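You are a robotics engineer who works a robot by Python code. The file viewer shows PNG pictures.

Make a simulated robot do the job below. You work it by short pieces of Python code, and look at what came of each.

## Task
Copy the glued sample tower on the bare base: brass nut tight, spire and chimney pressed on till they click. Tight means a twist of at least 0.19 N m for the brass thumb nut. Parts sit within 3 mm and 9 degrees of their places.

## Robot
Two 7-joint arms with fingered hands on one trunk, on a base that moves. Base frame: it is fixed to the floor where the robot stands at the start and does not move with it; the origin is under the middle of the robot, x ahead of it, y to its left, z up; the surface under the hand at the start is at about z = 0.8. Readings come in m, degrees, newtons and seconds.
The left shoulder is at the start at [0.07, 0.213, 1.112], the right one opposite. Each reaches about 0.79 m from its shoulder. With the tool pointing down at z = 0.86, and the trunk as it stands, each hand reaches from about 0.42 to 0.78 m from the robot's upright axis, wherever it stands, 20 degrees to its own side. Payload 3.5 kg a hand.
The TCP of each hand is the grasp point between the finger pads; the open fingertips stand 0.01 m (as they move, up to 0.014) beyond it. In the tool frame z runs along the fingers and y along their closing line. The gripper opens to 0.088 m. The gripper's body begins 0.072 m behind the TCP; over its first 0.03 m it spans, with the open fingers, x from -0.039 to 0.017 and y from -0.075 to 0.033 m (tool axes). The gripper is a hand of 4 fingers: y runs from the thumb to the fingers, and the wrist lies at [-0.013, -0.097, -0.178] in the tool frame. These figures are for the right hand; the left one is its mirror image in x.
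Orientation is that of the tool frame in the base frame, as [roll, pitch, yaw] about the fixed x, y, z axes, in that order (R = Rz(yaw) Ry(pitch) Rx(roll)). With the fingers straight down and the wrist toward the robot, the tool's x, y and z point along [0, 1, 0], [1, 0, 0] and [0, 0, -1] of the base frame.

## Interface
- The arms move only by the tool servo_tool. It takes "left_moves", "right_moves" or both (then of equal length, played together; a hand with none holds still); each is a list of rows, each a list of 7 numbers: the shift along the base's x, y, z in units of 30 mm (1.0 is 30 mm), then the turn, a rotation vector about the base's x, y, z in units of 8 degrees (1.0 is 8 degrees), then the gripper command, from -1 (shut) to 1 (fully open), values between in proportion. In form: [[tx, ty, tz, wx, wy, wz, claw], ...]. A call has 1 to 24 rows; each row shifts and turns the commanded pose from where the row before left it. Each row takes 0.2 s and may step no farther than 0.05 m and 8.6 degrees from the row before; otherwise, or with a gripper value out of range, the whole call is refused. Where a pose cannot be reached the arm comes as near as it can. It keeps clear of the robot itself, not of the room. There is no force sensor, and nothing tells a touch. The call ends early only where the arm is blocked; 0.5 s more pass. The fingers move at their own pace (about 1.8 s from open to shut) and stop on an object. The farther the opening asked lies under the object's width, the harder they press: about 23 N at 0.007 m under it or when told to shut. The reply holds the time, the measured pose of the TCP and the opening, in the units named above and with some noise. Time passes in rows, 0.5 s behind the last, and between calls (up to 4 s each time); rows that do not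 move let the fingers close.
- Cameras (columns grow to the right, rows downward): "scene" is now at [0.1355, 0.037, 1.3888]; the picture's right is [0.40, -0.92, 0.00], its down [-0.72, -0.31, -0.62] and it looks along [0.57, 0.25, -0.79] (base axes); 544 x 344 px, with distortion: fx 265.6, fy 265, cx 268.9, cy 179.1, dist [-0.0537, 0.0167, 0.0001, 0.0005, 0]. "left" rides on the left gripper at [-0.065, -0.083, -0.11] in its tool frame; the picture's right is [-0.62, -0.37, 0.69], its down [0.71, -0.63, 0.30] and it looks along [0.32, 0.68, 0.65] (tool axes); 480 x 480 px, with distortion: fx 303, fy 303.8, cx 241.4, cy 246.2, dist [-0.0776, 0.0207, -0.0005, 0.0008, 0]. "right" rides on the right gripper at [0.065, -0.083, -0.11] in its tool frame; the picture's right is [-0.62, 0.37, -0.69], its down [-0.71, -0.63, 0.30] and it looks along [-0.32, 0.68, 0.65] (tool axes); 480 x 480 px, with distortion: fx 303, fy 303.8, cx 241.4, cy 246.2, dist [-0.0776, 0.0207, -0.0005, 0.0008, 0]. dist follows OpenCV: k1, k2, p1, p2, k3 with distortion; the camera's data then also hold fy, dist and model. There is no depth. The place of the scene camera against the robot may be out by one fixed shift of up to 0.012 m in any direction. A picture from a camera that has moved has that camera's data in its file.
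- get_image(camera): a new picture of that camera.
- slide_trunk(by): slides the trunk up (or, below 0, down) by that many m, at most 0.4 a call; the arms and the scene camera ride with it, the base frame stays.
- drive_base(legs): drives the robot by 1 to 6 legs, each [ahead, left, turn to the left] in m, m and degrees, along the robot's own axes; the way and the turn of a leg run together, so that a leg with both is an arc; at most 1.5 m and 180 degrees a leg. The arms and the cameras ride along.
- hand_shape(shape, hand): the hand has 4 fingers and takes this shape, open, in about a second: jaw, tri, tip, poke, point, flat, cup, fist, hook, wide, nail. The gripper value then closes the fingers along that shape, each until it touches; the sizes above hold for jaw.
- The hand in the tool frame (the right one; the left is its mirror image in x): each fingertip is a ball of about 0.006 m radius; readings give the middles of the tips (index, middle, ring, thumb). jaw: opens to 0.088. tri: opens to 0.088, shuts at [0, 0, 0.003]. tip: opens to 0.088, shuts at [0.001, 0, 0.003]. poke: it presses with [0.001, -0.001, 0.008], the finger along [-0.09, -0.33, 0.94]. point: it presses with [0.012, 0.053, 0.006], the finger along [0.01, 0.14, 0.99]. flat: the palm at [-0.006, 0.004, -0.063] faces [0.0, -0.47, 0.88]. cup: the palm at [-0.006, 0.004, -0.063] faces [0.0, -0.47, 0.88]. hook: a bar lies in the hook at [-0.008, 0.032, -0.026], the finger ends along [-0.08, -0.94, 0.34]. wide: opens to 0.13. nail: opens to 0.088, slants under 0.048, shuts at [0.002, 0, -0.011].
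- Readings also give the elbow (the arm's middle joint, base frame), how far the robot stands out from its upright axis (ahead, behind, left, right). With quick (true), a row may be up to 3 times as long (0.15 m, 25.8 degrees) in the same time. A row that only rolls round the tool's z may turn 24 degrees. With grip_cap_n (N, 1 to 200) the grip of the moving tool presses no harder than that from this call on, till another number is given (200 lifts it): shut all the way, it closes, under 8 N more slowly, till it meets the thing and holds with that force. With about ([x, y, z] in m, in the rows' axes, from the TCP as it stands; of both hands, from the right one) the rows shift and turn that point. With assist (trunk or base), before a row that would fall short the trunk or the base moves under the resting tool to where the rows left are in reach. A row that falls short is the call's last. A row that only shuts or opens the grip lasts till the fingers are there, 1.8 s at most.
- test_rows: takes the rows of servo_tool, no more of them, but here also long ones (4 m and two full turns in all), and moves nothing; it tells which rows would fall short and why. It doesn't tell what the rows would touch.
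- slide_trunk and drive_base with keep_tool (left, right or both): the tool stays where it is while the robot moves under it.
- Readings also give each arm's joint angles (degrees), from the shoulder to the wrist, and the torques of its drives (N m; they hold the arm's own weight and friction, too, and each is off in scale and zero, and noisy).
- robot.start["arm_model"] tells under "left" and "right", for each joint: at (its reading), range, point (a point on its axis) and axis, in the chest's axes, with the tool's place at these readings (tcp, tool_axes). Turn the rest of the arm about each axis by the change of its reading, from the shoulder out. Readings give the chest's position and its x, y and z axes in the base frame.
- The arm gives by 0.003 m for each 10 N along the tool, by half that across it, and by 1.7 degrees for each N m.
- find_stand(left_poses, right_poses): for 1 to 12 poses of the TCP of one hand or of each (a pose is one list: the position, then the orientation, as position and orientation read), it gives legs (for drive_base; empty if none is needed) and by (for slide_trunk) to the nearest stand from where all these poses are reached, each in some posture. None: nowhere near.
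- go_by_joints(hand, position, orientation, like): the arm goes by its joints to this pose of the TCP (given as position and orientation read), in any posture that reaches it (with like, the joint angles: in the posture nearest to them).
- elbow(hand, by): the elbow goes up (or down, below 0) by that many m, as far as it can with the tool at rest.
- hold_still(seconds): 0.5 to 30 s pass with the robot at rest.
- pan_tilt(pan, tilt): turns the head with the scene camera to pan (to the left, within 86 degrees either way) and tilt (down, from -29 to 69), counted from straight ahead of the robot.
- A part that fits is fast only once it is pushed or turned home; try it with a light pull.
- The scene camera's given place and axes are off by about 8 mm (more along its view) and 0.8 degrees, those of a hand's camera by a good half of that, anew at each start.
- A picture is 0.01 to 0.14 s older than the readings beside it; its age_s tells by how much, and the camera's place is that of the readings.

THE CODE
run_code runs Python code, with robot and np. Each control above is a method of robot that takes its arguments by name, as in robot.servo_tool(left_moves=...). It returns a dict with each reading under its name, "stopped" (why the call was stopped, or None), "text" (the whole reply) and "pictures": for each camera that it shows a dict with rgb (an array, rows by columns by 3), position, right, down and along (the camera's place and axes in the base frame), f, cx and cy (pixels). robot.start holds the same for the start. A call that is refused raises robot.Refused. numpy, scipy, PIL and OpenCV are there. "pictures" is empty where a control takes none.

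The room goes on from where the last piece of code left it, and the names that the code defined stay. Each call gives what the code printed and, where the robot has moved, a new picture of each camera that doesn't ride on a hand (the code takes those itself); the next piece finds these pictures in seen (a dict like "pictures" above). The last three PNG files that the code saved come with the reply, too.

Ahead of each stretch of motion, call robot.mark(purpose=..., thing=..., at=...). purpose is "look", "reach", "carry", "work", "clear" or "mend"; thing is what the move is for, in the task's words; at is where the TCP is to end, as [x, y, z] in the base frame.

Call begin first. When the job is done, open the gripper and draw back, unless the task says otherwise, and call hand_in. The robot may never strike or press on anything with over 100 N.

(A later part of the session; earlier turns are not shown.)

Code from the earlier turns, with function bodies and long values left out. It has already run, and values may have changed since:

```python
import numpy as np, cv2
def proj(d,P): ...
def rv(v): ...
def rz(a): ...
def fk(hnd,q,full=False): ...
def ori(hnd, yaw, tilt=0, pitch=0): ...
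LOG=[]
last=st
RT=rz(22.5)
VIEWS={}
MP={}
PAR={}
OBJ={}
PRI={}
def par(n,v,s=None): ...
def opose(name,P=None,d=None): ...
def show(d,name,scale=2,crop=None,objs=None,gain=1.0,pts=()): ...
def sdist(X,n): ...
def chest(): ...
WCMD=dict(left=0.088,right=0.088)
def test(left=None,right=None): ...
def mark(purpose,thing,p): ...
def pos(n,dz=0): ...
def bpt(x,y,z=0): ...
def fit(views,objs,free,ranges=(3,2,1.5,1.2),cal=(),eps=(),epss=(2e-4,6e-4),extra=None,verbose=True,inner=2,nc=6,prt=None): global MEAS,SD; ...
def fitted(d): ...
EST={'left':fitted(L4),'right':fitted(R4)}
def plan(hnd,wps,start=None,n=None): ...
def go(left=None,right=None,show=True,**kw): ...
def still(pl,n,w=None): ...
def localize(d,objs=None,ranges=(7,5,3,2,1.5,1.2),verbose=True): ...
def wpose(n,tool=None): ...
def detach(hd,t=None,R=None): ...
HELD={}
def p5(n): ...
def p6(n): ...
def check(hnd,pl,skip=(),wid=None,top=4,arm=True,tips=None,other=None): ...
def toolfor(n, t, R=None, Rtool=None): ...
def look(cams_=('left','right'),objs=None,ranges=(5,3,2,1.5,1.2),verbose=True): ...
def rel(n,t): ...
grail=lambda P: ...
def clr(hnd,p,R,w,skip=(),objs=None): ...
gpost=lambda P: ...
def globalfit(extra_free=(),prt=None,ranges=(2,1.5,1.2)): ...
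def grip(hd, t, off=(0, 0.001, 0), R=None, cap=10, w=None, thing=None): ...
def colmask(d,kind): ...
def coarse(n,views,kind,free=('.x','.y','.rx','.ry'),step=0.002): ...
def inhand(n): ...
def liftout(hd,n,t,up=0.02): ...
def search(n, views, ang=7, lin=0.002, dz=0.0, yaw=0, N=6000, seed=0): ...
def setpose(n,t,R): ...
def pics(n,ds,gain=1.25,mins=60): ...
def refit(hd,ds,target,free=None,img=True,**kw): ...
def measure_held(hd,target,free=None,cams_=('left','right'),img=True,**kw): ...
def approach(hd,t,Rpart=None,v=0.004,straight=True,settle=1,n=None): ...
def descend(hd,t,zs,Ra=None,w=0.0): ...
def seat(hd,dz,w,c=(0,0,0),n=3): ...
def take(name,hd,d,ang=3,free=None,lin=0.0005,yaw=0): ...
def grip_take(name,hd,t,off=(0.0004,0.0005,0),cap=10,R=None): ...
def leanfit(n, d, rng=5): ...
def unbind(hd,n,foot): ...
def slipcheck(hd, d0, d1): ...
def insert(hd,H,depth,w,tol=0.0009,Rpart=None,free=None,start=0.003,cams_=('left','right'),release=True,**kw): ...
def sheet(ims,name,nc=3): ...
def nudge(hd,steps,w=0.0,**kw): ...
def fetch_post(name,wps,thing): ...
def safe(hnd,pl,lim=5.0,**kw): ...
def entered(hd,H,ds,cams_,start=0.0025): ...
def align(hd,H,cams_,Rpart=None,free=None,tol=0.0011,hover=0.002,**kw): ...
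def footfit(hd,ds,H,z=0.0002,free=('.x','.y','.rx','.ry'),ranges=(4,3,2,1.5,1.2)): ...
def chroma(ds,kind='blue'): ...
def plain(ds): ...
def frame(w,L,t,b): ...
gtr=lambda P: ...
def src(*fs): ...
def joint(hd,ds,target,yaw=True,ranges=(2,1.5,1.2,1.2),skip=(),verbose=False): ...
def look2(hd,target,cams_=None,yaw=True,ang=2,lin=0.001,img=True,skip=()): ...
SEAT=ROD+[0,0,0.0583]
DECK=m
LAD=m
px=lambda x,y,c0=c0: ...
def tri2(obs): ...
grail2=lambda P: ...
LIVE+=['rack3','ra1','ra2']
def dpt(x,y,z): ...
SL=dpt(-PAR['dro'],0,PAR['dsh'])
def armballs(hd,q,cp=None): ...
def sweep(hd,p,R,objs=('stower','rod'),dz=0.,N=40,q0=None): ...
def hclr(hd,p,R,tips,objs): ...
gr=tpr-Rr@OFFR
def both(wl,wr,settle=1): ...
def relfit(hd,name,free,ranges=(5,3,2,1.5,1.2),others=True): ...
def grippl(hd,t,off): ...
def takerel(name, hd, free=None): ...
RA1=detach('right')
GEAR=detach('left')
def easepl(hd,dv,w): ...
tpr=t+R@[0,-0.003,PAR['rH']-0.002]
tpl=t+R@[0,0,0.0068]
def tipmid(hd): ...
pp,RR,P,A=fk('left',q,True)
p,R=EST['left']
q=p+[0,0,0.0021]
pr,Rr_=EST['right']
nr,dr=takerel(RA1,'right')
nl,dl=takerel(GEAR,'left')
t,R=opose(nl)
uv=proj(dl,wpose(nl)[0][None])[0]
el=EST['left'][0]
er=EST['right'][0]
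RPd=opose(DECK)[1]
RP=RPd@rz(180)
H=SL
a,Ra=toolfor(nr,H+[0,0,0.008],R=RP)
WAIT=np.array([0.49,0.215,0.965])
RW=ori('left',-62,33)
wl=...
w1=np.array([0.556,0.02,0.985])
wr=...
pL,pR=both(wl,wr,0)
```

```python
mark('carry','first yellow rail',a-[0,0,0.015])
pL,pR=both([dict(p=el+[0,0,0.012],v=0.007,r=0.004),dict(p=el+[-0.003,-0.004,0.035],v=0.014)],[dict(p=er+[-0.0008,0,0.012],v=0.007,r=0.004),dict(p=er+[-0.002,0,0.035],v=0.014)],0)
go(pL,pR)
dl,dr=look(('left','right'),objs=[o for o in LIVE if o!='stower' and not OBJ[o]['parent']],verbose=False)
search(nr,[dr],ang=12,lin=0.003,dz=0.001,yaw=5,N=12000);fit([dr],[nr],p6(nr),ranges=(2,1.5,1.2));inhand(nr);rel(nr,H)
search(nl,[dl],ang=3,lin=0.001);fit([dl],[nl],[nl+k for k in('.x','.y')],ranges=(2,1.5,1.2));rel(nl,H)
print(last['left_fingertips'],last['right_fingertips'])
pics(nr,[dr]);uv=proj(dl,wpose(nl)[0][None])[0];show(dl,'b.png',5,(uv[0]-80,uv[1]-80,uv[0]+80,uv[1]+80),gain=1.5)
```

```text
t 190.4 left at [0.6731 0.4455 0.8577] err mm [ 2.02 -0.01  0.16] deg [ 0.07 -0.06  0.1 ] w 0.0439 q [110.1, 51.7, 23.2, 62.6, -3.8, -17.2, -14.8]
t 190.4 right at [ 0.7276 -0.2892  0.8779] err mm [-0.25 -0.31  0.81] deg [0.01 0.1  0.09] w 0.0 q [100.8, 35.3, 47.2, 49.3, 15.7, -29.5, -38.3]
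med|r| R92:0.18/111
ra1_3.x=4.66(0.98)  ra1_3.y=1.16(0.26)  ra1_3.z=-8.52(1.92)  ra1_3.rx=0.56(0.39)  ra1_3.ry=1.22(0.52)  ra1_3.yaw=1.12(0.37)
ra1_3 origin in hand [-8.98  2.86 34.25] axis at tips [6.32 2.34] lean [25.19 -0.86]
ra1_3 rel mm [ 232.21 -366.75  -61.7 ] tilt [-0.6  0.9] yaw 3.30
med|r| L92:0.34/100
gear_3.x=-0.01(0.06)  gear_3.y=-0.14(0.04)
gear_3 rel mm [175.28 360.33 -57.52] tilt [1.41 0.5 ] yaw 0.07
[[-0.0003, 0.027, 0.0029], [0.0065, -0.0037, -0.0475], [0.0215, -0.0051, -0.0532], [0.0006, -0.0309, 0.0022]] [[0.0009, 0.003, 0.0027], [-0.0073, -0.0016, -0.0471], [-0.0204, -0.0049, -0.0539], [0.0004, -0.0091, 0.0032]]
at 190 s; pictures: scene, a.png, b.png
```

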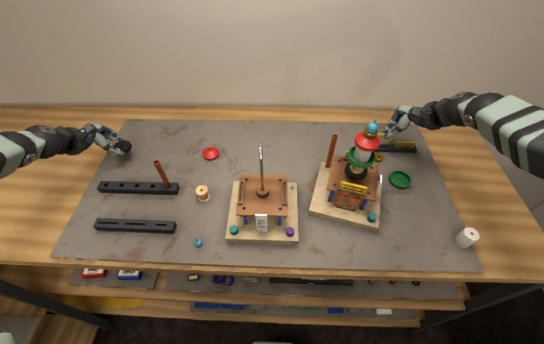

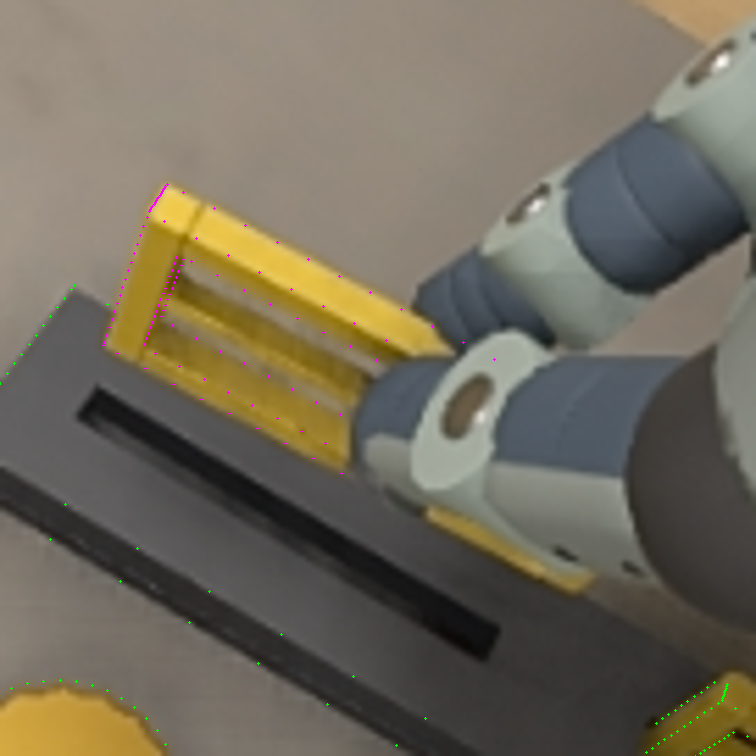

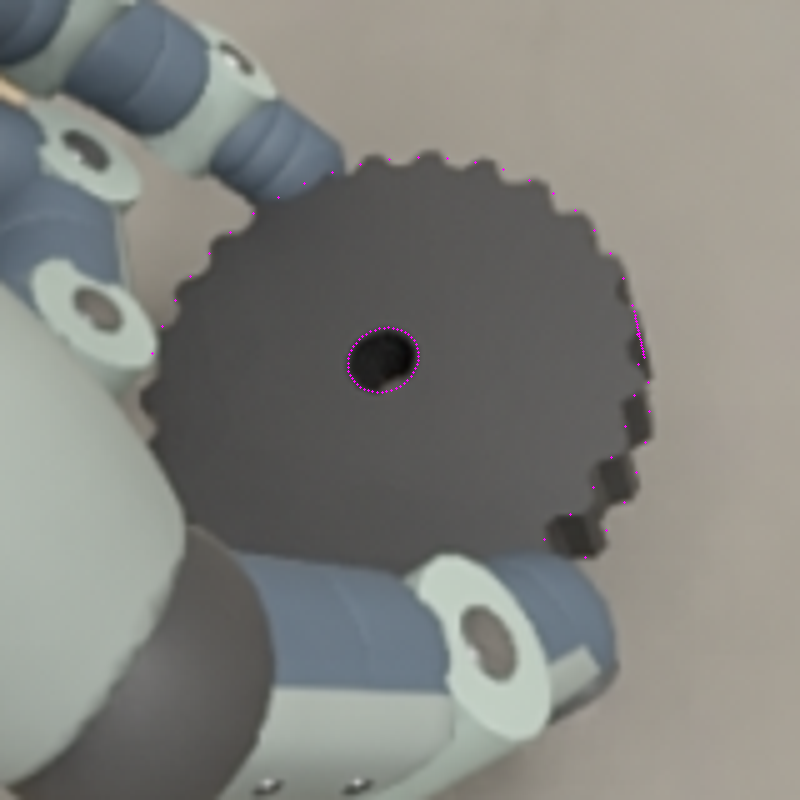

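```python
t,R=opose(nr);cam=MP['right'];t2=cam+(t-cam)*((0.0262-cam[2])/(t[2]-cam[2]));setpose(nr,t2,R)
fit([dr],[nr],[nr+k for k in('.x','.y','.rx','.ry','.yaw')],ranges=(2,1.5,1.2));inhand(nr);DR92=dr
a,Ra=toolfor(nr,H+[0,0,0.008],R=RP);print(a,np.round(Ra,2))
wl=[dict(p=[0.655,0.415,0.965],R=ori('left',10,33),v=0.035,r=0.06),dict(p=WAIT,R=RW,v=0.04)]
w1=np.array([0.556,0.03,0.985])
wr=[dict(p=[0.715,-0.27,1.02],R=ori('right',10,25),v=0.04,r=0.07),dict(p=[0.64,-0.08,1.045],R=ori('right',60,25),v=0.045,r=0.05),dict(p=w1,R=Ra,v=0.035)]
pL,pR=both(wl,wr,0);safe('left',pL,15,top=4,other=pR);safe('right',pR,15,top=4,other=pL)
go(pL,pR);print(RT.T@np.array(last['right_elbow']))
F=armballs('right',last['right_joint angles']);print(np.round(F,3),np.round((sdist(F,'stower')-0.052)*1e3))
ds=look(('right','left','scene'),objs=[o for o in LIVE if o!='stower' and not OBJ[o]['parent']])
search(nr,ds,ang=4,lin=0.002,dz=0.002,yaw=4);fit(ds,[nr],p6(nr),ranges=(2,1.5,1.2));inhand(nr);rel(nr,H)
show(ds[0],'a.png',2,gain=1.2);show(ds[1],'b.png',2,gain=1.2)
```

```text
med|r| R92:0.22/76
ra1_3.x=-0.37(0.11)  ra1_3.y=-0.08(0.15)  ra1_3.rx=3.33(0.47)  ra1_3.ry=3.46(0.28)  ra1_3.yaw=2.02(0.46)
ra1_3 origin in hand [-4.94 -2.29 26.16] axis at tips [ 4.87 -1.07] lean [22.31  2.77]
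[0.5032 0.0843 0.9387] [[-0.92  0.07 -0.38]
 [ 0.04  1.    0.07]
 [ 0.39  0.05 -0.92]]
left rows 15 margin 36 err 0.0000 [('chim', 28.9, 11, 'part'), ('mat', 43.2, 0, 21), ('rack1', 73.6, 0, 4), ('spool', 109.2, 13, 'part')]
right rows 15 margin 30 err 0.0000 [('rod', 23.0, 14, 'part'), ('deck_10', 46.9, 14, 'part'), ('stower', 47.3, 14, 102), ('ra2', 52.3, 1, 'part')]
t 194.4 left at [0.49   0.2165 0.9661] err mm [-0.01  1.48  1.09] deg [-0.02  0.14  0.41] w 0.0439 q [134.9, 40.8, 14.6, 90.2, -11.8, -62.7, -53.7]
t 194.4 right at [0.5563 0.0298 0.9859] err mm [ 0.33 -0.21  0.86] deg [ 0.08 -0.05 -0.14] w 0.0 q [113.5, 7.5, 46.8, 58.5, -0.7, -68.6, -59.9]
[ 0.379  -0.2305  1.2105]
[[ 0.628 -0.084  1.143]
 [ 0.599 -0.104  1.154]
 [ 0.571 -0.124  1.164]
 [ 0.508 -0.16   1.18 ]
 [ 0.444 -0.195  1.196]
 [ 0.381 -0.231  1.211]] [ 71.  53.  44.  59. 106. 168.]
R93 med 0.24 n 1932 eps [ 0.1  0.3  0.1  0.7  1.6 -1.4] sd [0.05 0.07 0.05 0.24 0.19 0.25]
    right fit-plan mm [ 0.77 -0.13  0.77] deg [ 0.16 -0.15 -0.12]
L93 med 0.27 n 2209 eps [-0.3  0.2 -0.5 -1.5 -0.3  1.2] sd [0.07 0.09 0.05 0.27 0.25 0.2 ]
    left fit-plan mm [0.27 2.24 1.29] deg [0.08 0.09 0.39]
S93 med 0.22 n 3220 eps [-0.2 -0.5  0.  -0.9  0.1  0.3] sd [0.22 0.34 0.14 0.52 0.32 0.18]
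med|r| R93:0.28/108 L93:0.27/216 S93:0.24/184
ra1_3.x=0.43(0.06)  ra1_3.y=-0.39(0.06)  ra1_3.z=-0.31(0.05)  ra1_3.rx=-1.38(0.16)  ra1_3.ry=-1.76(0.17)  ra1_3.yaw=-1.10(0.19)
ra1_3 origin in hand [-6.55 -2.22 26.04] axis at tips [ 4.82 -2.29] lean [25.36 -0.15]
ra1_3 rel mm [ 55.19 -54.36  54.58] tilt [-3.75 -2.8 ] yaw 91.23
at 194 s; pictures: scene, a.png, b.png
```

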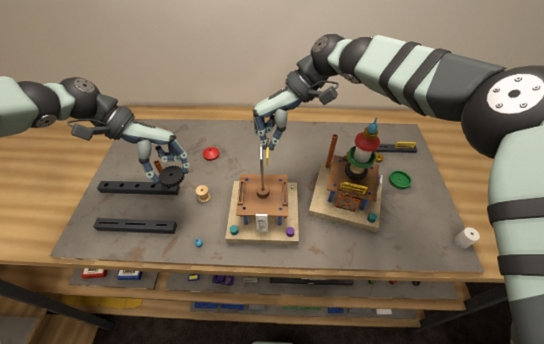

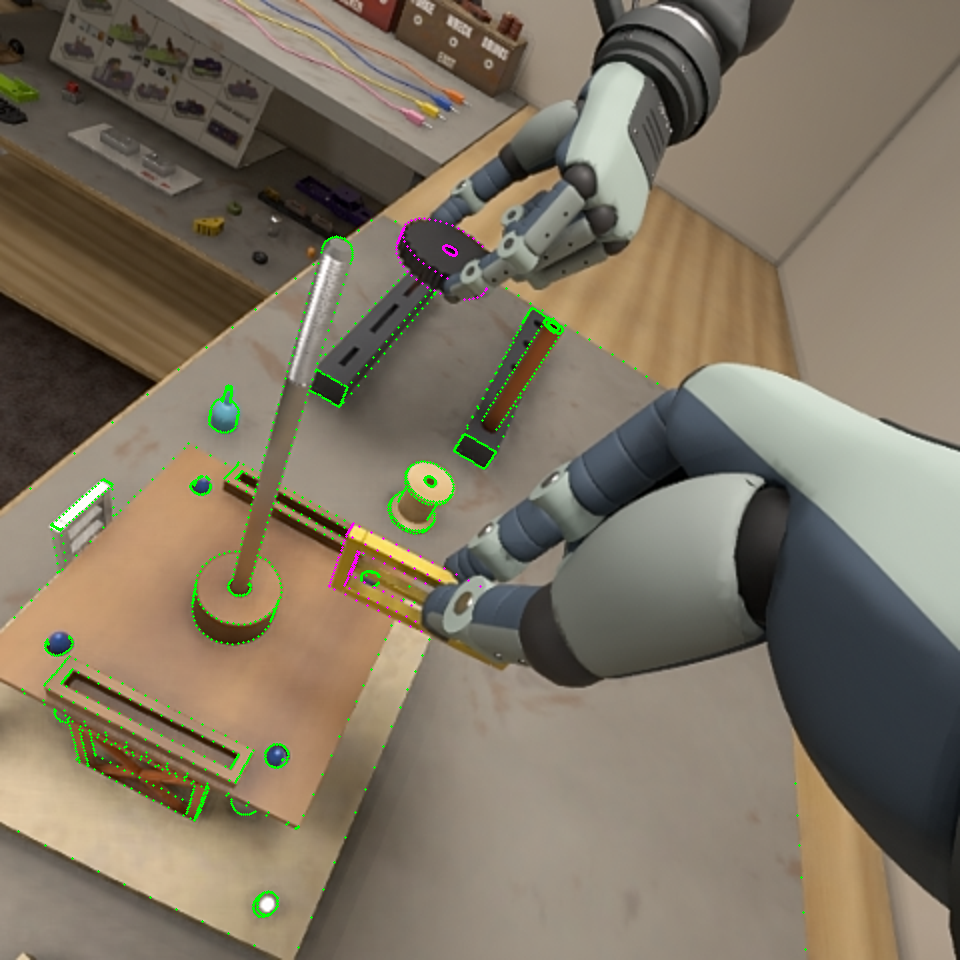

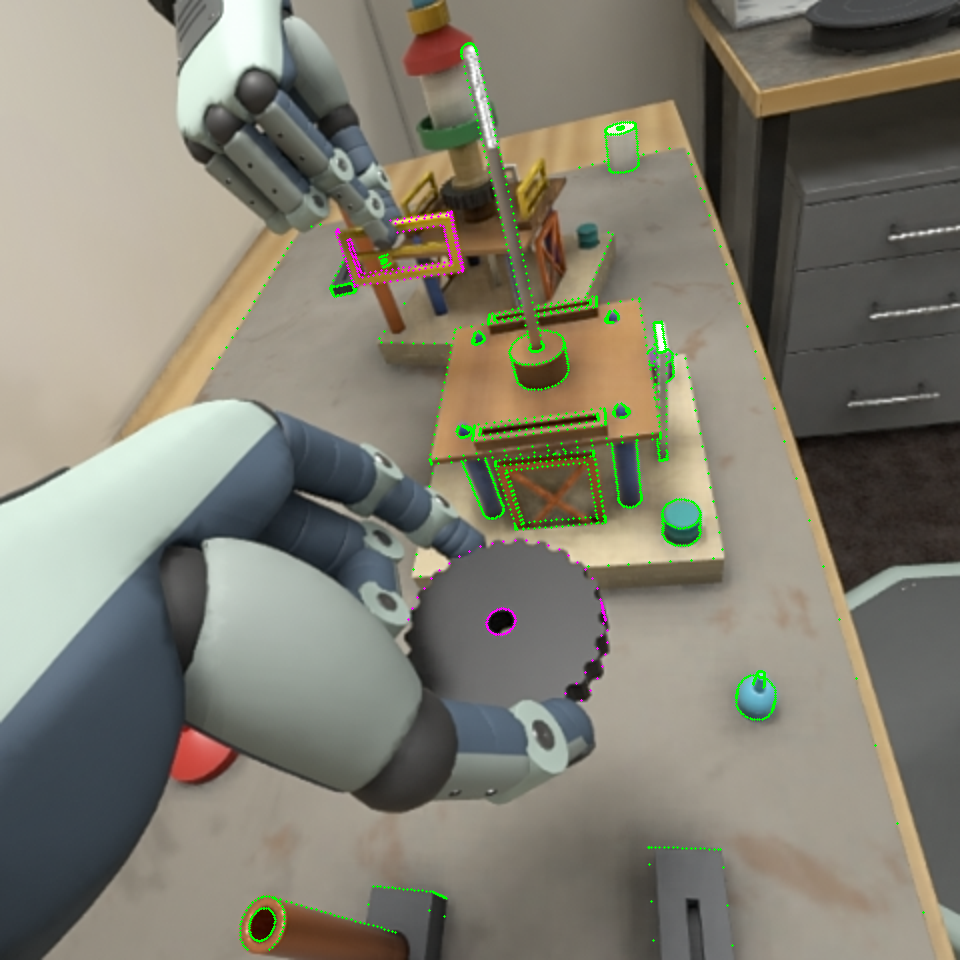

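```python
D93=ds
fit(ds,[nr],p6(nr)+['rl','rH','rt','rb'],ranges=(2,1.5,1.2,1.2));inhand(nr);rel(nr,H)
print([k for k in PAR if k.startswith('gear') or k.startswith('g') and '.' not in k])
fit(ds,[nl],p5(nl),ranges=(3,2,1.5,1.2,1.2));t,R=opose(nl);print('gear mid in tool',(t+R@[0,0,0.0068])*1e3,last['left_fingertips']);rel(nl,H)
pics(nr,ds[:2])
a,Ra=toolfor(nr,H+[0,0,0.007],R=RP)
pl=still(plan('right',[dict(p=[0.548,0.088,0.975],R=Ra,v=0.03,r=0.025),dict(p=a+[0.002,0.002,0.018],v=0.02,r=0.012),dict(p=a,v=0.01)]),1)
check('right',pl,top=6);test(right=pl)
for i in (3,5,8): print(i,sweep('right',pl[i][0],pl[i][1],N=12))
```

```text
med|r| R93:0.19/108 L93:0.28/215 S93:0.20/198
ra1_3.x=0.44(0.07)  ra1_3.y=-0.38(0.07)  ra1_3.z=-0.09(0.07)  ra1_3.rx=-1.46(0.16)  ra1_3.ry=-1.64(0.17)  ra1_3.yaw=-1.08(0.20)  rl=26.71(0.06)  rH=26.61(0.10)  rt=1.99(0.04)  rb=3.68(0.06)
ra1_3 origin in hand [-6.45 -2.2  25.84] axis at tips [ 4.87 -2.22] lean [25.44 -0.05]
ra1_3 rel mm [ 55.17 -54.36  54.79] tilt [-3.84 -2.69] yaw 91.24
['gr', 'gh', 'gear.x', 'gear.y', 'gear.yaw', 'gear.rx', 'gear.ry', 'gear_1.x', 'gear_1.y', 'gear_1.yaw', 'gear_1.rx', 'gear_1.ry', 'gear_1.z', 'gear_2.x', 'gear_2.y', 'gear_2.yaw', 'gear_2.rx', 'gear_2.ry', 'gear_2.z', 'gear_3.x', 'gear_3.y', 'gear_3.yaw', 'gear_3.rx', 'gear_3.ry', 'gear_3.z']
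med|r| R93:0.28/112 L93:0.48/103 S93:0.24/130
gear_3.x=-0.40(0.06)  gear_3.y=-0.23(0.06)  gear_3.z=0.45(0.06)  gear_3.rx=-1.57(0.29)  gear_3.ry=-1.04(0.21)
gear mid in tool [ 1.4987 -1.0345  2.9685] [[-0.0003, 0.027, 0.0029], [0.0065, -0.0037, -0.0475], [0.0215, -0.0051, -0.0532], [0.0006, -0.0309, 0.0022]]
gear_3 rel mm [ -8.35 134.36  51.63] tilt [ 2.43 -0.22] yaw -86.36
right rows 8 margin 22 err 0.0000 [('deck_10', 7.0, 6, 'part'), ('p4_2', 14.3, 6, 'part'), ('p3_4', 16.2, 6, 'part'), ('rod', 16.3, 6, 4), ('tr2_2', 25.9, 6, 'part'), ('lad_2', 44.4, 6, 'part')]
right every row is in reach
right fingertips at the last pose, as now bent (base frame): [[0.428, 0.274, 0.934], [0.458, 0.278, 0.976], [0.473, 0.281, 0.976], [0.433, 0.263, 0.935]]
3 [(np.float64(1.078), np.float64(-0.12), 1, 25), (np.float64(1.166), np.float64(-0.12), 10, 97), (np.float64(1.183), np.float64(-0.17), 19, 81), (np.float64(1.186), np.float64(-0.18), 20, 77), (np.float64(1.186), np.float64(-0.18), 20, 78), (np.float64(1.191), np.float64(-0.18), 21, 70), (np.float64(1.192), np.float64(-0.18), 20, 49), (np.float64(1.194), np.float64(-0.18), 21, 57), (np.float64(1.194), np.float64(-0.18), 21, 58), (np.float64(1.194), np.float64(-0.18), 21, 59), (np.float64(1.194), np.float64(-0.18), 21, 63)]
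5 [(np.float64(1.167), np.float64(-0.14), 4, 29), (np.float64(1.18), np.float64(-0.2), 26, 66), (np.float64(1.186), np.float64(-0.2), 26, 66), (np.float64(1.188), np.float64(-0.21), 26, 66), (np.float64(1.196), np.float64(-0.21), 26, 66), (np.float64(1.197), np.float64(-0.21), 26, 66), (np.float64(1.206), np.float64(-0.2), 25, 62), (np.float64(1.208), np.float64(-0.2), 24, 57), (np.float64(1.209), np.float64(-0.2), 24, 55), (np.float64(1.21), np.float64(-0.2), 24, 55), (np.float64(1.212), np.float64(-0.19), 21, 46)]
8 [(np.float64(1.167), np.float64(-0.14), 4, 26), (np.float64(1.172), np.float64(-0.21), 26, 59), (np.float64(1.178), np.float64(-0.21), 26, 59), (np.float64(1.182), np.float64(-0.21), 26, 59), (np.float64(1.19), np.float64(-0.21), 26, 58), (np.float64(1.191), np.float64(-0.21), 26, 58), (np.float64(1.201), np.float64(-0.2), 25, 54), (np.float64(1.203), np.float64(-0.2), 24, 50), (np.float64(1.204), np.float64(-0.2), 24, 49), (np.float64(1.205), np.float64(-0.2), 24, 48), (np.float64(1.208), np.float64(-0.19), 21, 40)]
at 194 s; pictures: scene, a.png, b.png
```

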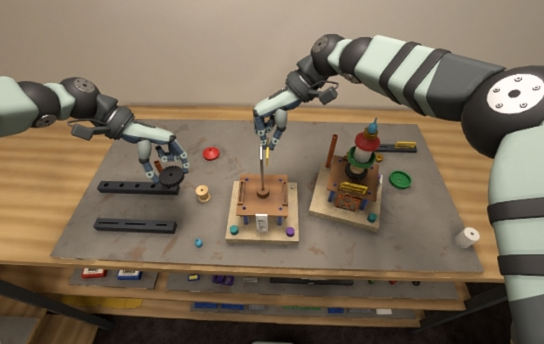

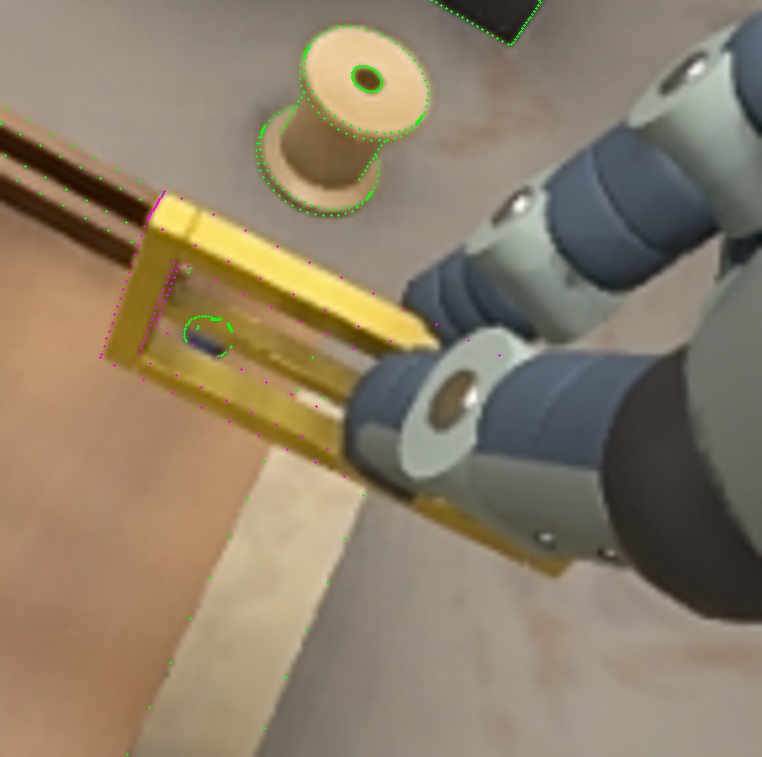

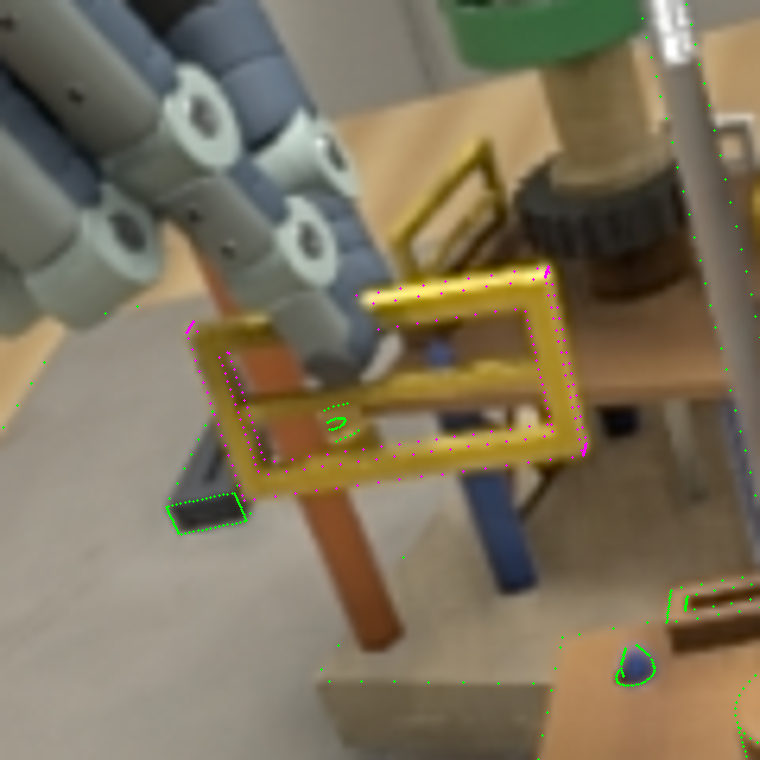

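```python
go(right=pl)
def look3(hd,target,cams_=('right','left','scene'),yaw=True,ang=1.5,lin=0.0007,img=True,skip=(),objs=None):
    n=HELD[hd];ds=look(cams_,objs=objs or [o for o in LIVE if not OBJ[o]['parent'] and o!='stower' and o not in skip],verbose=False)
    if ang: search(n,ds,ang=ang,lin=lin,dz=lin,yaw=ang if yaw else 0,N=3000)
    fit(ds,[n],p6(n) if yaw else p5(n),ranges=(2,1.5,1.2,1.2),prt=[]);r=rel(n,target);t,R=opose(n);print('in hand',np.round(t*1e3,2),np.round(np.degrees(R[:2,2]),2),'tq',last[hd+'_joint torques'])
    if img: pics(n,ds[:2])
    return ds,r
NEAR=['base','rod',DECK,'pin','teal_2','purple_2','mat','rack1','rack2','spool','sbase','spire']
ds,r=look3('right',H,objs=NEAR)
fit(ds,[DECK],p6(DECK),ranges=(1.5,1.2));SL=dpt(-PAR['dro'],0,PAR['dsh']);print((SL-H)*1e3);H=SL;rel(DECK,SEAT);rel(nr,H)
```

```text
t 196.1 right at [0.5025 0.089  0.9358] err mm [-0.85  3.5  -1.75] deg [ 0.3  -0.07  0.39] w 0.0 q [111.9, 2.8, 47.7, 68.4, 0.4, -57.3, -56.0]
med|r| R94:0.28/113 L94:0.22/193 S94:0.26/170

ra1_3 rel mm [-0.01  0.86  6.32] tilt [-0.12  2.12] yaw 92.96
in hand [-6.46 -2.67 26.02] [25.11  2.26] tq [20.14, 1.25, 3.36, -3.06, -0.83, -0.1, 0.08]
med|r| R94:0.26/343 L94:0.20/431 S94:0.21/509
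deck_10.x=-0.02(0.02)  deck_10.y=0.05(0.02)  deck_10.z=0.02(0.04)  deck_10.rx=0.17(0.08)  deck_10.ry=0.13(0.05)  deck_10.yaw=0.57(0.03)
[-0.2855  0.0504  0.1993]
deck_10 rel mm [ 0.05  0.02 -0.18] tilt [-0.17 -0.13] yaw -88.63
ra1_3 rel mm [0.27 0.81 6.12] tilt [-0.12  2.12] yaw 92.96
at 196 s; pictures: scene, a.png, b.png
```

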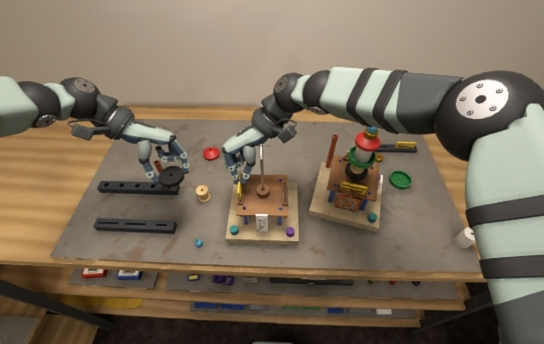

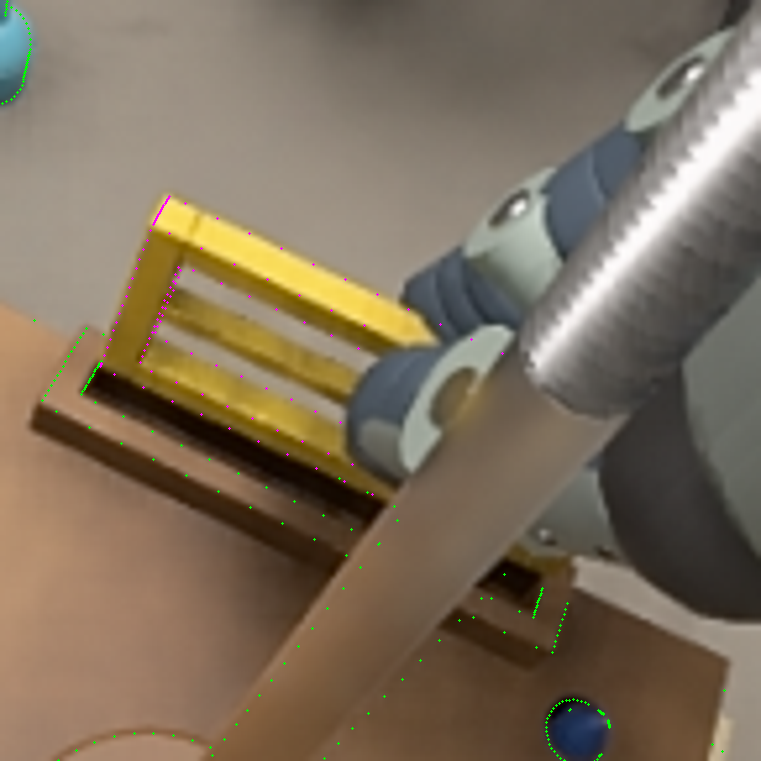

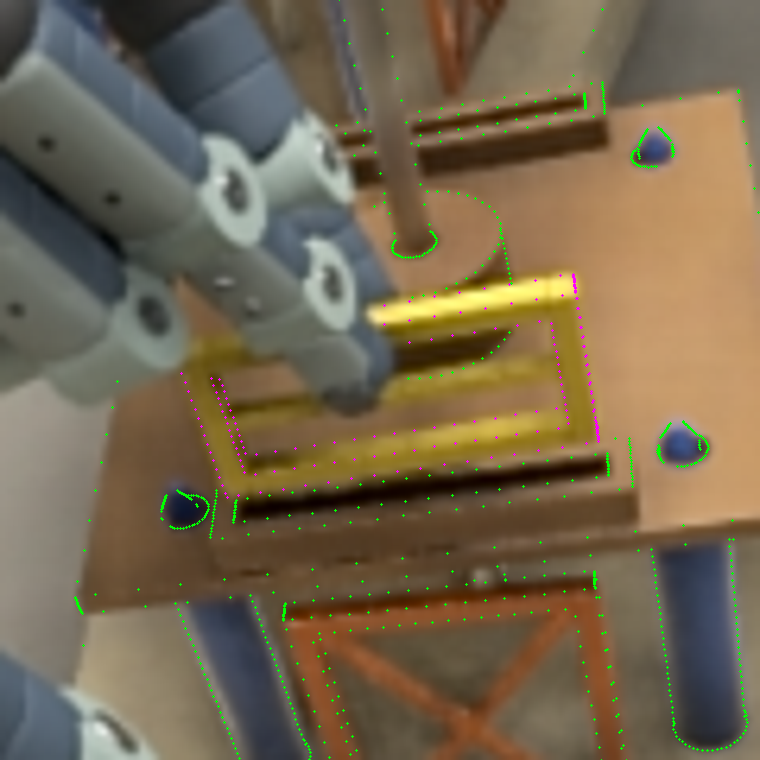

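```python
d=ds[0];print(d['eps']*1e3);show(d,'a.png',2.2,gain=1.2)
e0=d['eps'].copy()
localize(d,['base','rod',DECK,'teal_2','mat','rack2','spire','spool'],ranges=(8,6,4,3,2,1.5,1.2));print((d['eps']-e0)*1e3);show(d,'b.png',4,(60,200,340,480),gain=1.2)
```

```text
[-0.3749  0.3932 -2.3345 -4.0529  3.9965 -6.0366]
R94 med 0.20 n 753 eps [ 0.2  0.8 -2.2 -3.   1.3 -3. ] sd [0.04 0.04 0.05 0.23 0.24 0.31]
[ 0.5993  0.381   0.1604  1.0889 -2.6599  3.0853]
at 196 s; pictures: a.png, b.png
```

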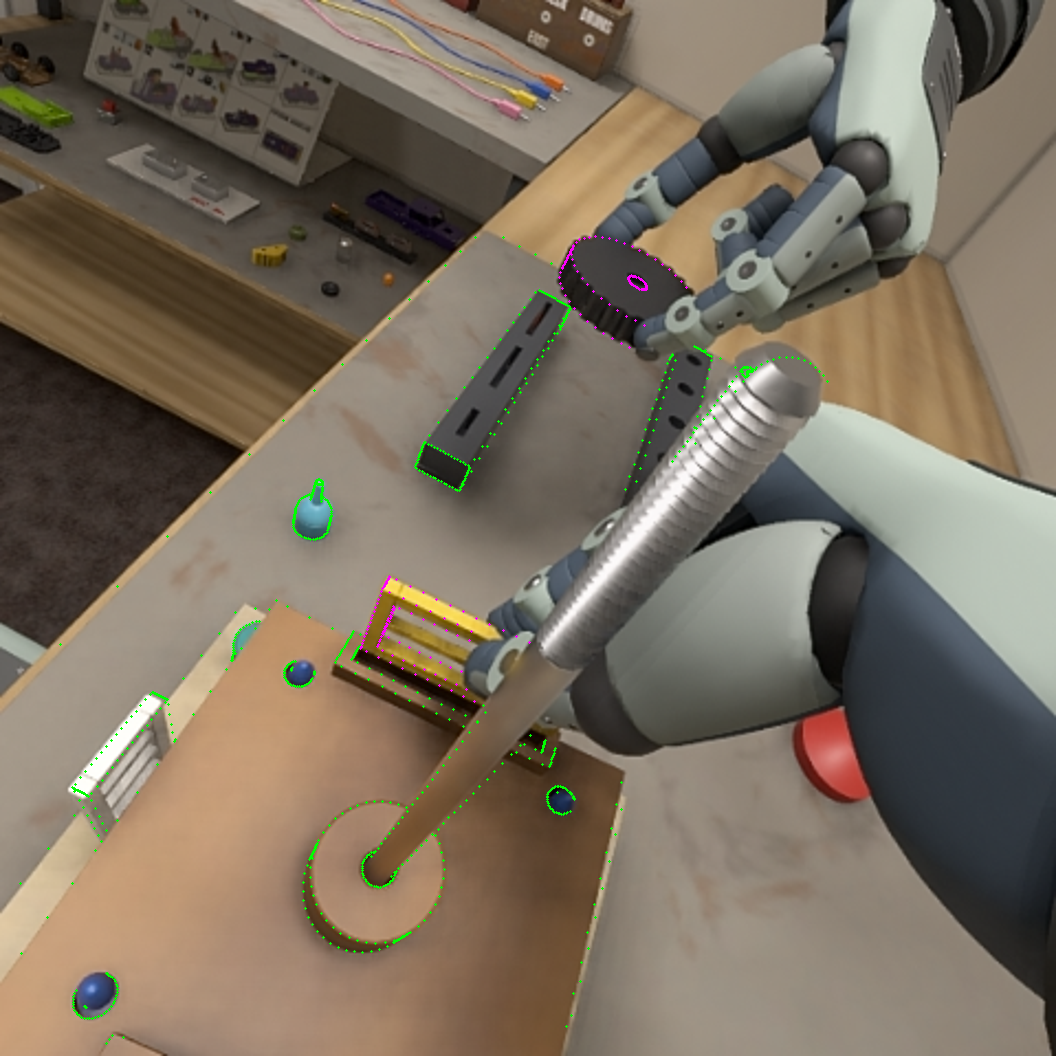

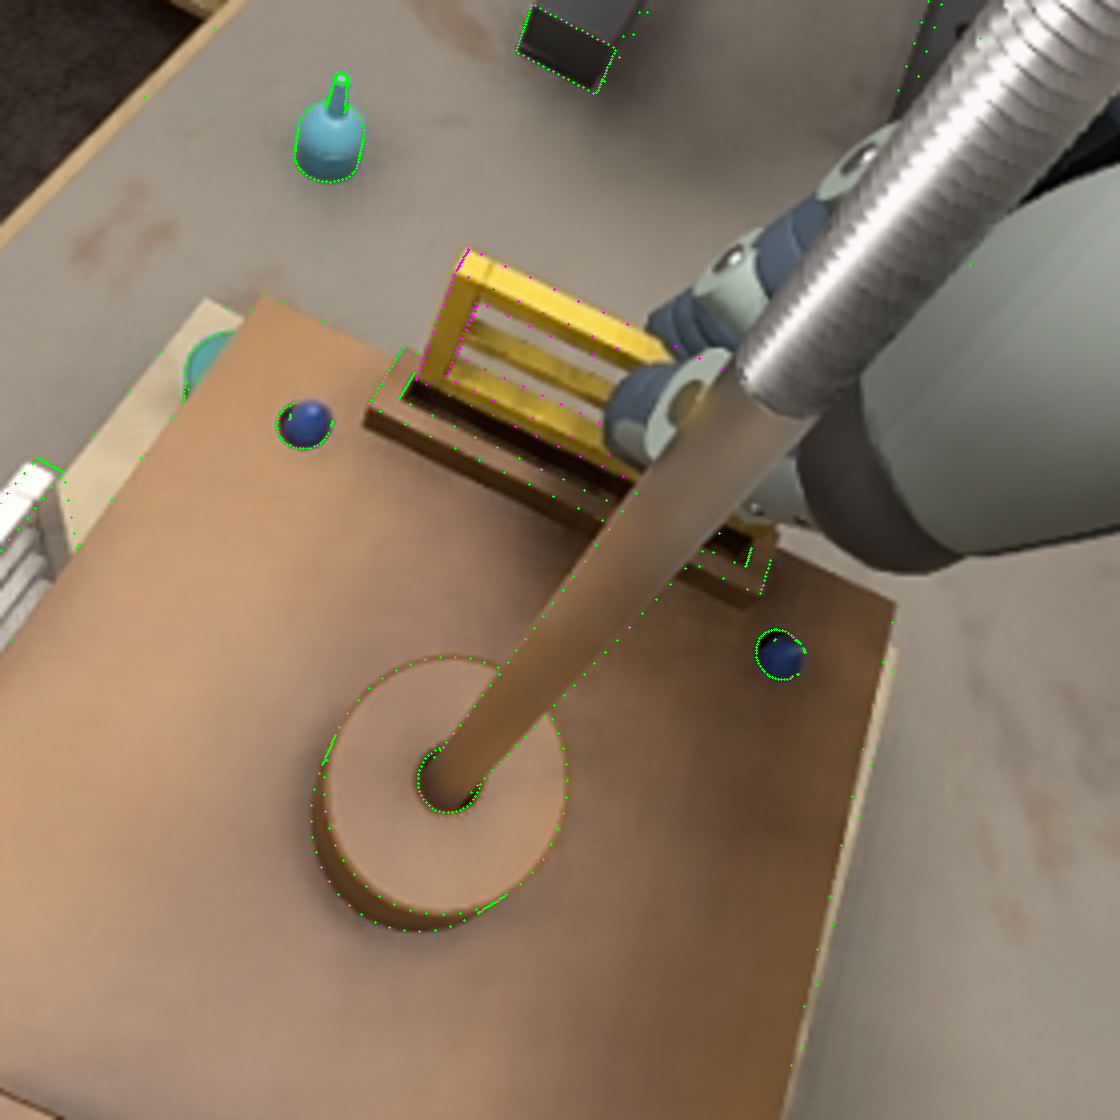

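```python
par('rodc',0.0015);par('rodtr',0.0019)
OBJ['rod']['geo']=lambda P:[('rev',0,0,[(P['rodr'],0),(P['rodr'],0.06),(P['rodr'],0.12),(P['rodr'],0.174),(P['rodr'],P['rodz']-P['zm']-P['bh']-P['rodc']),(P['rodtr'],P['rodz']-P['zm']-P['bh'])],(1,2,3))]
vs=['L83','R83','S83','R93','L93','S93','R94','L94','L78','R78','R80','L75','R75']
for v in vs: VIEWS[v]['epss']=(0.0015,0.003)
ST=['base','rod','pin','mat','rack1','rack2','sbase','teal_2','purple_2','spool','spire','chim','cone',DECK,'p1_2','p2_2','p3_4','p4_2','tr2_2','tr1_2',LAD]
print([o for o in ST if o not in LIVE],[o for o in LIVE if o not in ST])
free=['rod.x','rod.y','rod.rx','rod.ry','rodr','rodz']+p6(DECK)+[p+k for p in('p1_2','p2_2','p3_4','p4_2') for k in('.x','.y','.rx','.ry')]+[p+k for p in('tr2_2','tr1_2',LAD) for k in('.x','.y','.rx','.ry','.yaw')]+['spool.x','spool.y','spire.x','spire.y','cone.x','cone.y','chim.x','chim.y','chim.rx','chim.ry']
for k in free:
    if k in PRI: print(k,PRI[k])
fit(vs,ST,free,ranges=(2.5,2,1.5,1.2),eps=vs,prt=['rod.x','rod.y','rod.rx','rod.ry','rodr','rodz']+p6(DECK)+['spool.x','spool.y','spire.x','spire.y'])
for o in (DECK,'p1_2','p2_2','p3_4','p4_2','tr2_2','tr1_2',LAD): rel(o,bpt(0,0))
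show(VIEWS['R94'],'a.png',4,(130,130,410,440),gain=1.2);show(VIEWS['L94'],'b.png',4,(180,0,400,290),gain=1.2)
```

```text
[] ['stower', 'gear_3', 'white', 'dish', 'nut', 'rack3', 'ra1_3', 'ra2']
med|r| L83:0.21/1430 R83:0.17/1538 S83:0.19/1081 R93:0.20/2008 L93:0.22/2021 S93:0.19/2773 R94:0.19/959 L94:0.24/1800 L78:0.18/1435 R78:0.16/1415 R80:0.16/1444 L75:0.23/943 R75:0.17/1613
rod.x=498.06(0.05)  rod.y=36.45(0.07)  rod.rx=-0.14(0.03)  rod.ry=0.20(0.02)  rodr=2.75(0.01)  rodz=1045.77(0.07)  deck_10.x=0.03(0.02)  deck_10.y=0.18(0.02)  deck_10.z=-0.13(0.02)  deck_10.rx=0.03(0.02)  deck_10.ry=0.01(0.02)  deck_10.yaw=0.43(0.02)  spool.x=539.34(0.08)  spool.y=190.60(0.10)  spire.x=412.18(0.04)  spire.y=178.33(0.05)
L83 [ 0.48 -0.    1.    1.38  0.04 -0.72]
R83 [ 1.9  -0.2   0.37  0.8  -0.02 -1.33]
S83 [-0.26 -0.87 -0.1  -1.32  0.1  -0.19]
R93 [ 0.53  0.31 -0.09  0.69  0.5  -0.28]
L93 [-0.64  0.58 -0.49 -0.64  0.65  0.6 ]
S93 [-0.08 -0.59 -0.02 -0.98 -0.07 -0.06]
R94 [ 0.75  1.3  -2.04 -1.77 -0.26  0.65]
L94 [-0.5   0.99 -0.52 -0.17  0.62  0.45]
L78 [-0.13  0.42 -0.2  -0.95  0.25 -0.29]
R78 [ 0.4   0.4  -0.23  0.04  1.11  0.14]
R80 [ 0.59  0.07 -0.26 -0.35  0.86  0.15]
L75 [-0.17  1.85  0.07  0.14  2.54 -1.23]
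R75 [ 0.55  0.35 -0.28 -0.2   0.72  0.33]
deck_10 rel mm [ 0.18 -0.01 57.97] tilt [-0.03 -0.01] yaw -88.77
p1_2 rel mm [ 48.35 -30.61 -11.17] tilt [-7.48 -5.16] yaw -0.34
p2_2 rel mm [-36.52 -38.09 -11.17] tilt [-0.77 -0.31] yaw -0.00
p3_4 rel mm [ 39.18  30.85 -12.42] tilt [-1.15  5.41] yaw 0.05
p4_2 rel mm [-37.28  38.29 -11.17] tilt [-0.43 -0.72] yaw -0.00
tr2_2 rel mm [ -0.41  51.03 -11.9 ] tilt [ 0.03 -0.32] yaw -89.82
tr1_2 rel mm [  0.72 -51.16 -11.92] tilt [-0.06  0.18] yaw -88.65
lad_2 rel mm [-57.55  -0.77 -11.81] tilt [-1.72  0.01] yaw -0.18
at 196 s; pictures: a.png, b.png
```

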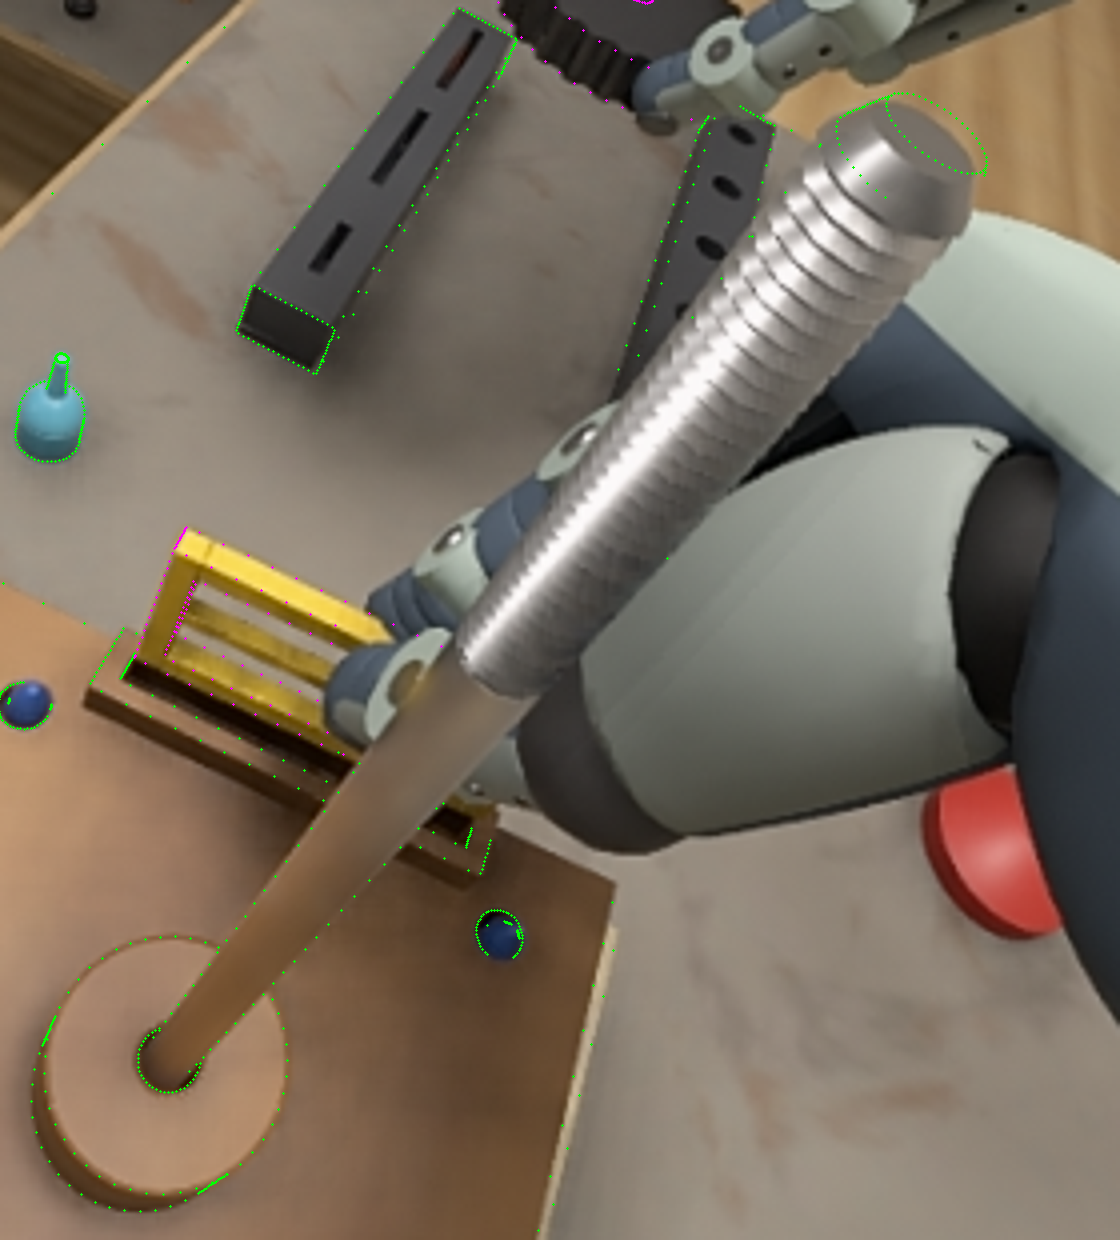

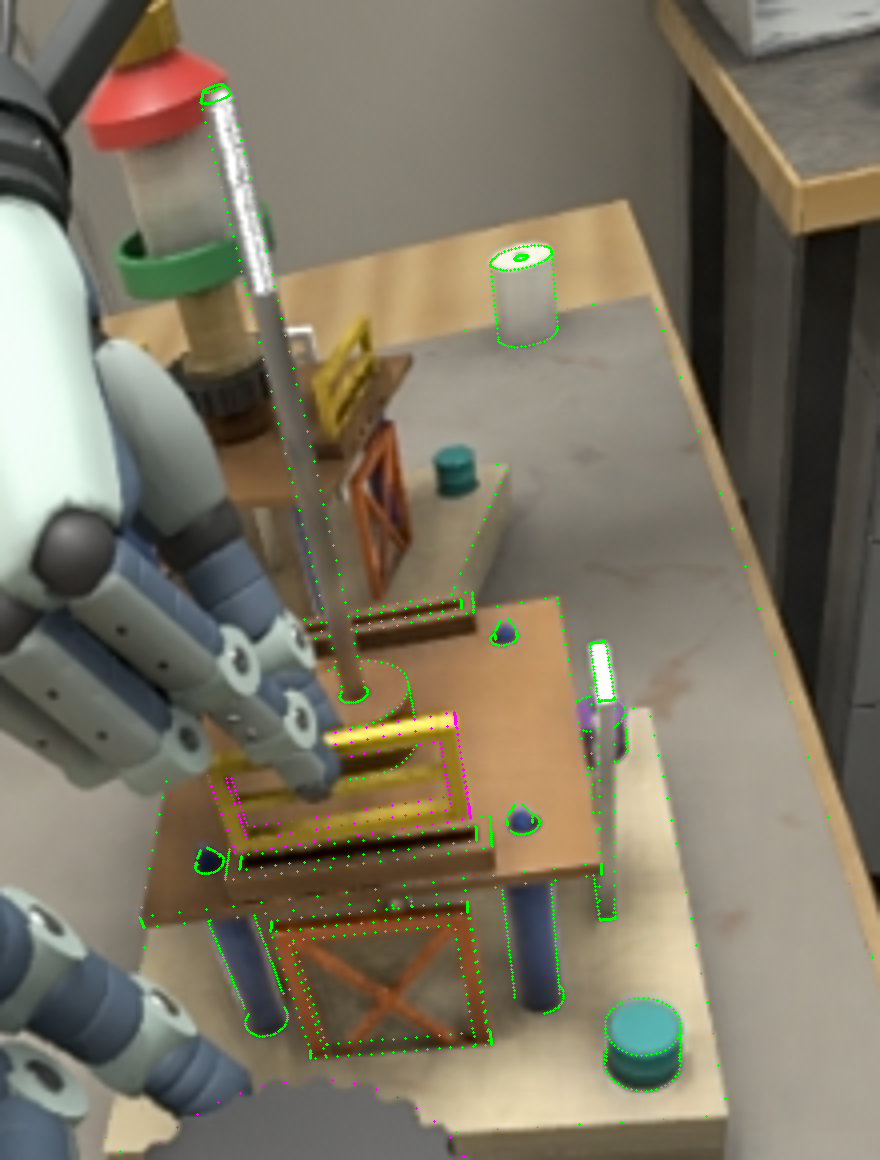

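```python
for pn,(sx,sy) in dict(p1_2=(1,-1),p3_4=(1,1)).items():
    b=bpt(sx*0.038,sy*0.038,-0.0112);tdk=dpt(-sy*0.038,sx*0.038,0.002);z=(tdk-b)/np.linalg.norm(tdk-b);setpose(pn,b,rv(np.cross([0,0,1.],z)));rel(pn,bpt(0,0))
PAR['rod.x']=0.49835;PAR['rod.y']=0.03675;PAR['rod.rx']=0.;PAR['rod.ry']=0.;PAR['rodz']=1.0456;PAR['rodtr']=0.0017;PAR['rodc']=0.0025
ROD=pos('rod');TOP=np.array([ROD[0],ROD[1],PAR['rodz']])
for hd,v in(('right','R94'),('left','L94')): EST[hd]=fitted(VIEWS[v])
for d in ds:
    for h in EST: d['tool'][h]=EST[h]
H=SL=dpt(-PAR['dro'],0,PAR['dsh']);SR=dpt(PAR['dro'],0,PAR['dsh']);RP=opose(DECK)[1]@rz(180)
fit(ds,[nr],p6(nr),ranges=(2,1.5,1.2,1.2),prt=[]);rel(nr,H)
NEAR=['base','rod',DECK,'pin','teal_2','purple_2','mat','rack1','rack2','spool','sbase','spire','tr2_2','tr1_2',LAD]
approach('right',H+[0,0,0.002],Rpart=RP,n=2)
ds,r=look3('right',H,objs=NEAR,ang=0)
```

```text
p1_2 rel mm [ 38.24 -37.76 -11.2 ] tilt [0.6  0.47] yaw -0.00
p3_4 rel mm [ 37.76  38.24 -11.2 ] tilt [-0.33  0.45] yaw 0.00
med|r| R94:0.18/112 L94:0.21/192 S94:0.23/167

ra1_3 rel mm [0.25 0.7  6.17] tilt [0.12 2.05] yaw 92.73
t 197.1 right at [0.5028 0.0844 0.9311] err mm [-0.64 -0.54 -1.54] deg [-0.35  0.36  0.26] w 0.0 q [111.2, 4.6, 48.1, 70.2, -0.3, -55.2, -56.1]
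med|r| R95:0.20/112 L95:0.17/191 S95:0.26/161

ra1_3 rel mm [-0.34 -0.26  1.43] tilt [ 0.14 -0.1 ] yaw 91.50
in hand [-6.02 -2.52 25.41] [25.28  1.81] tq [20.55, 1.28, 3.23, -3.21, -0.88, -0.1, 0.05]
at 197 s; pictures: scene, a.png, b.png
```

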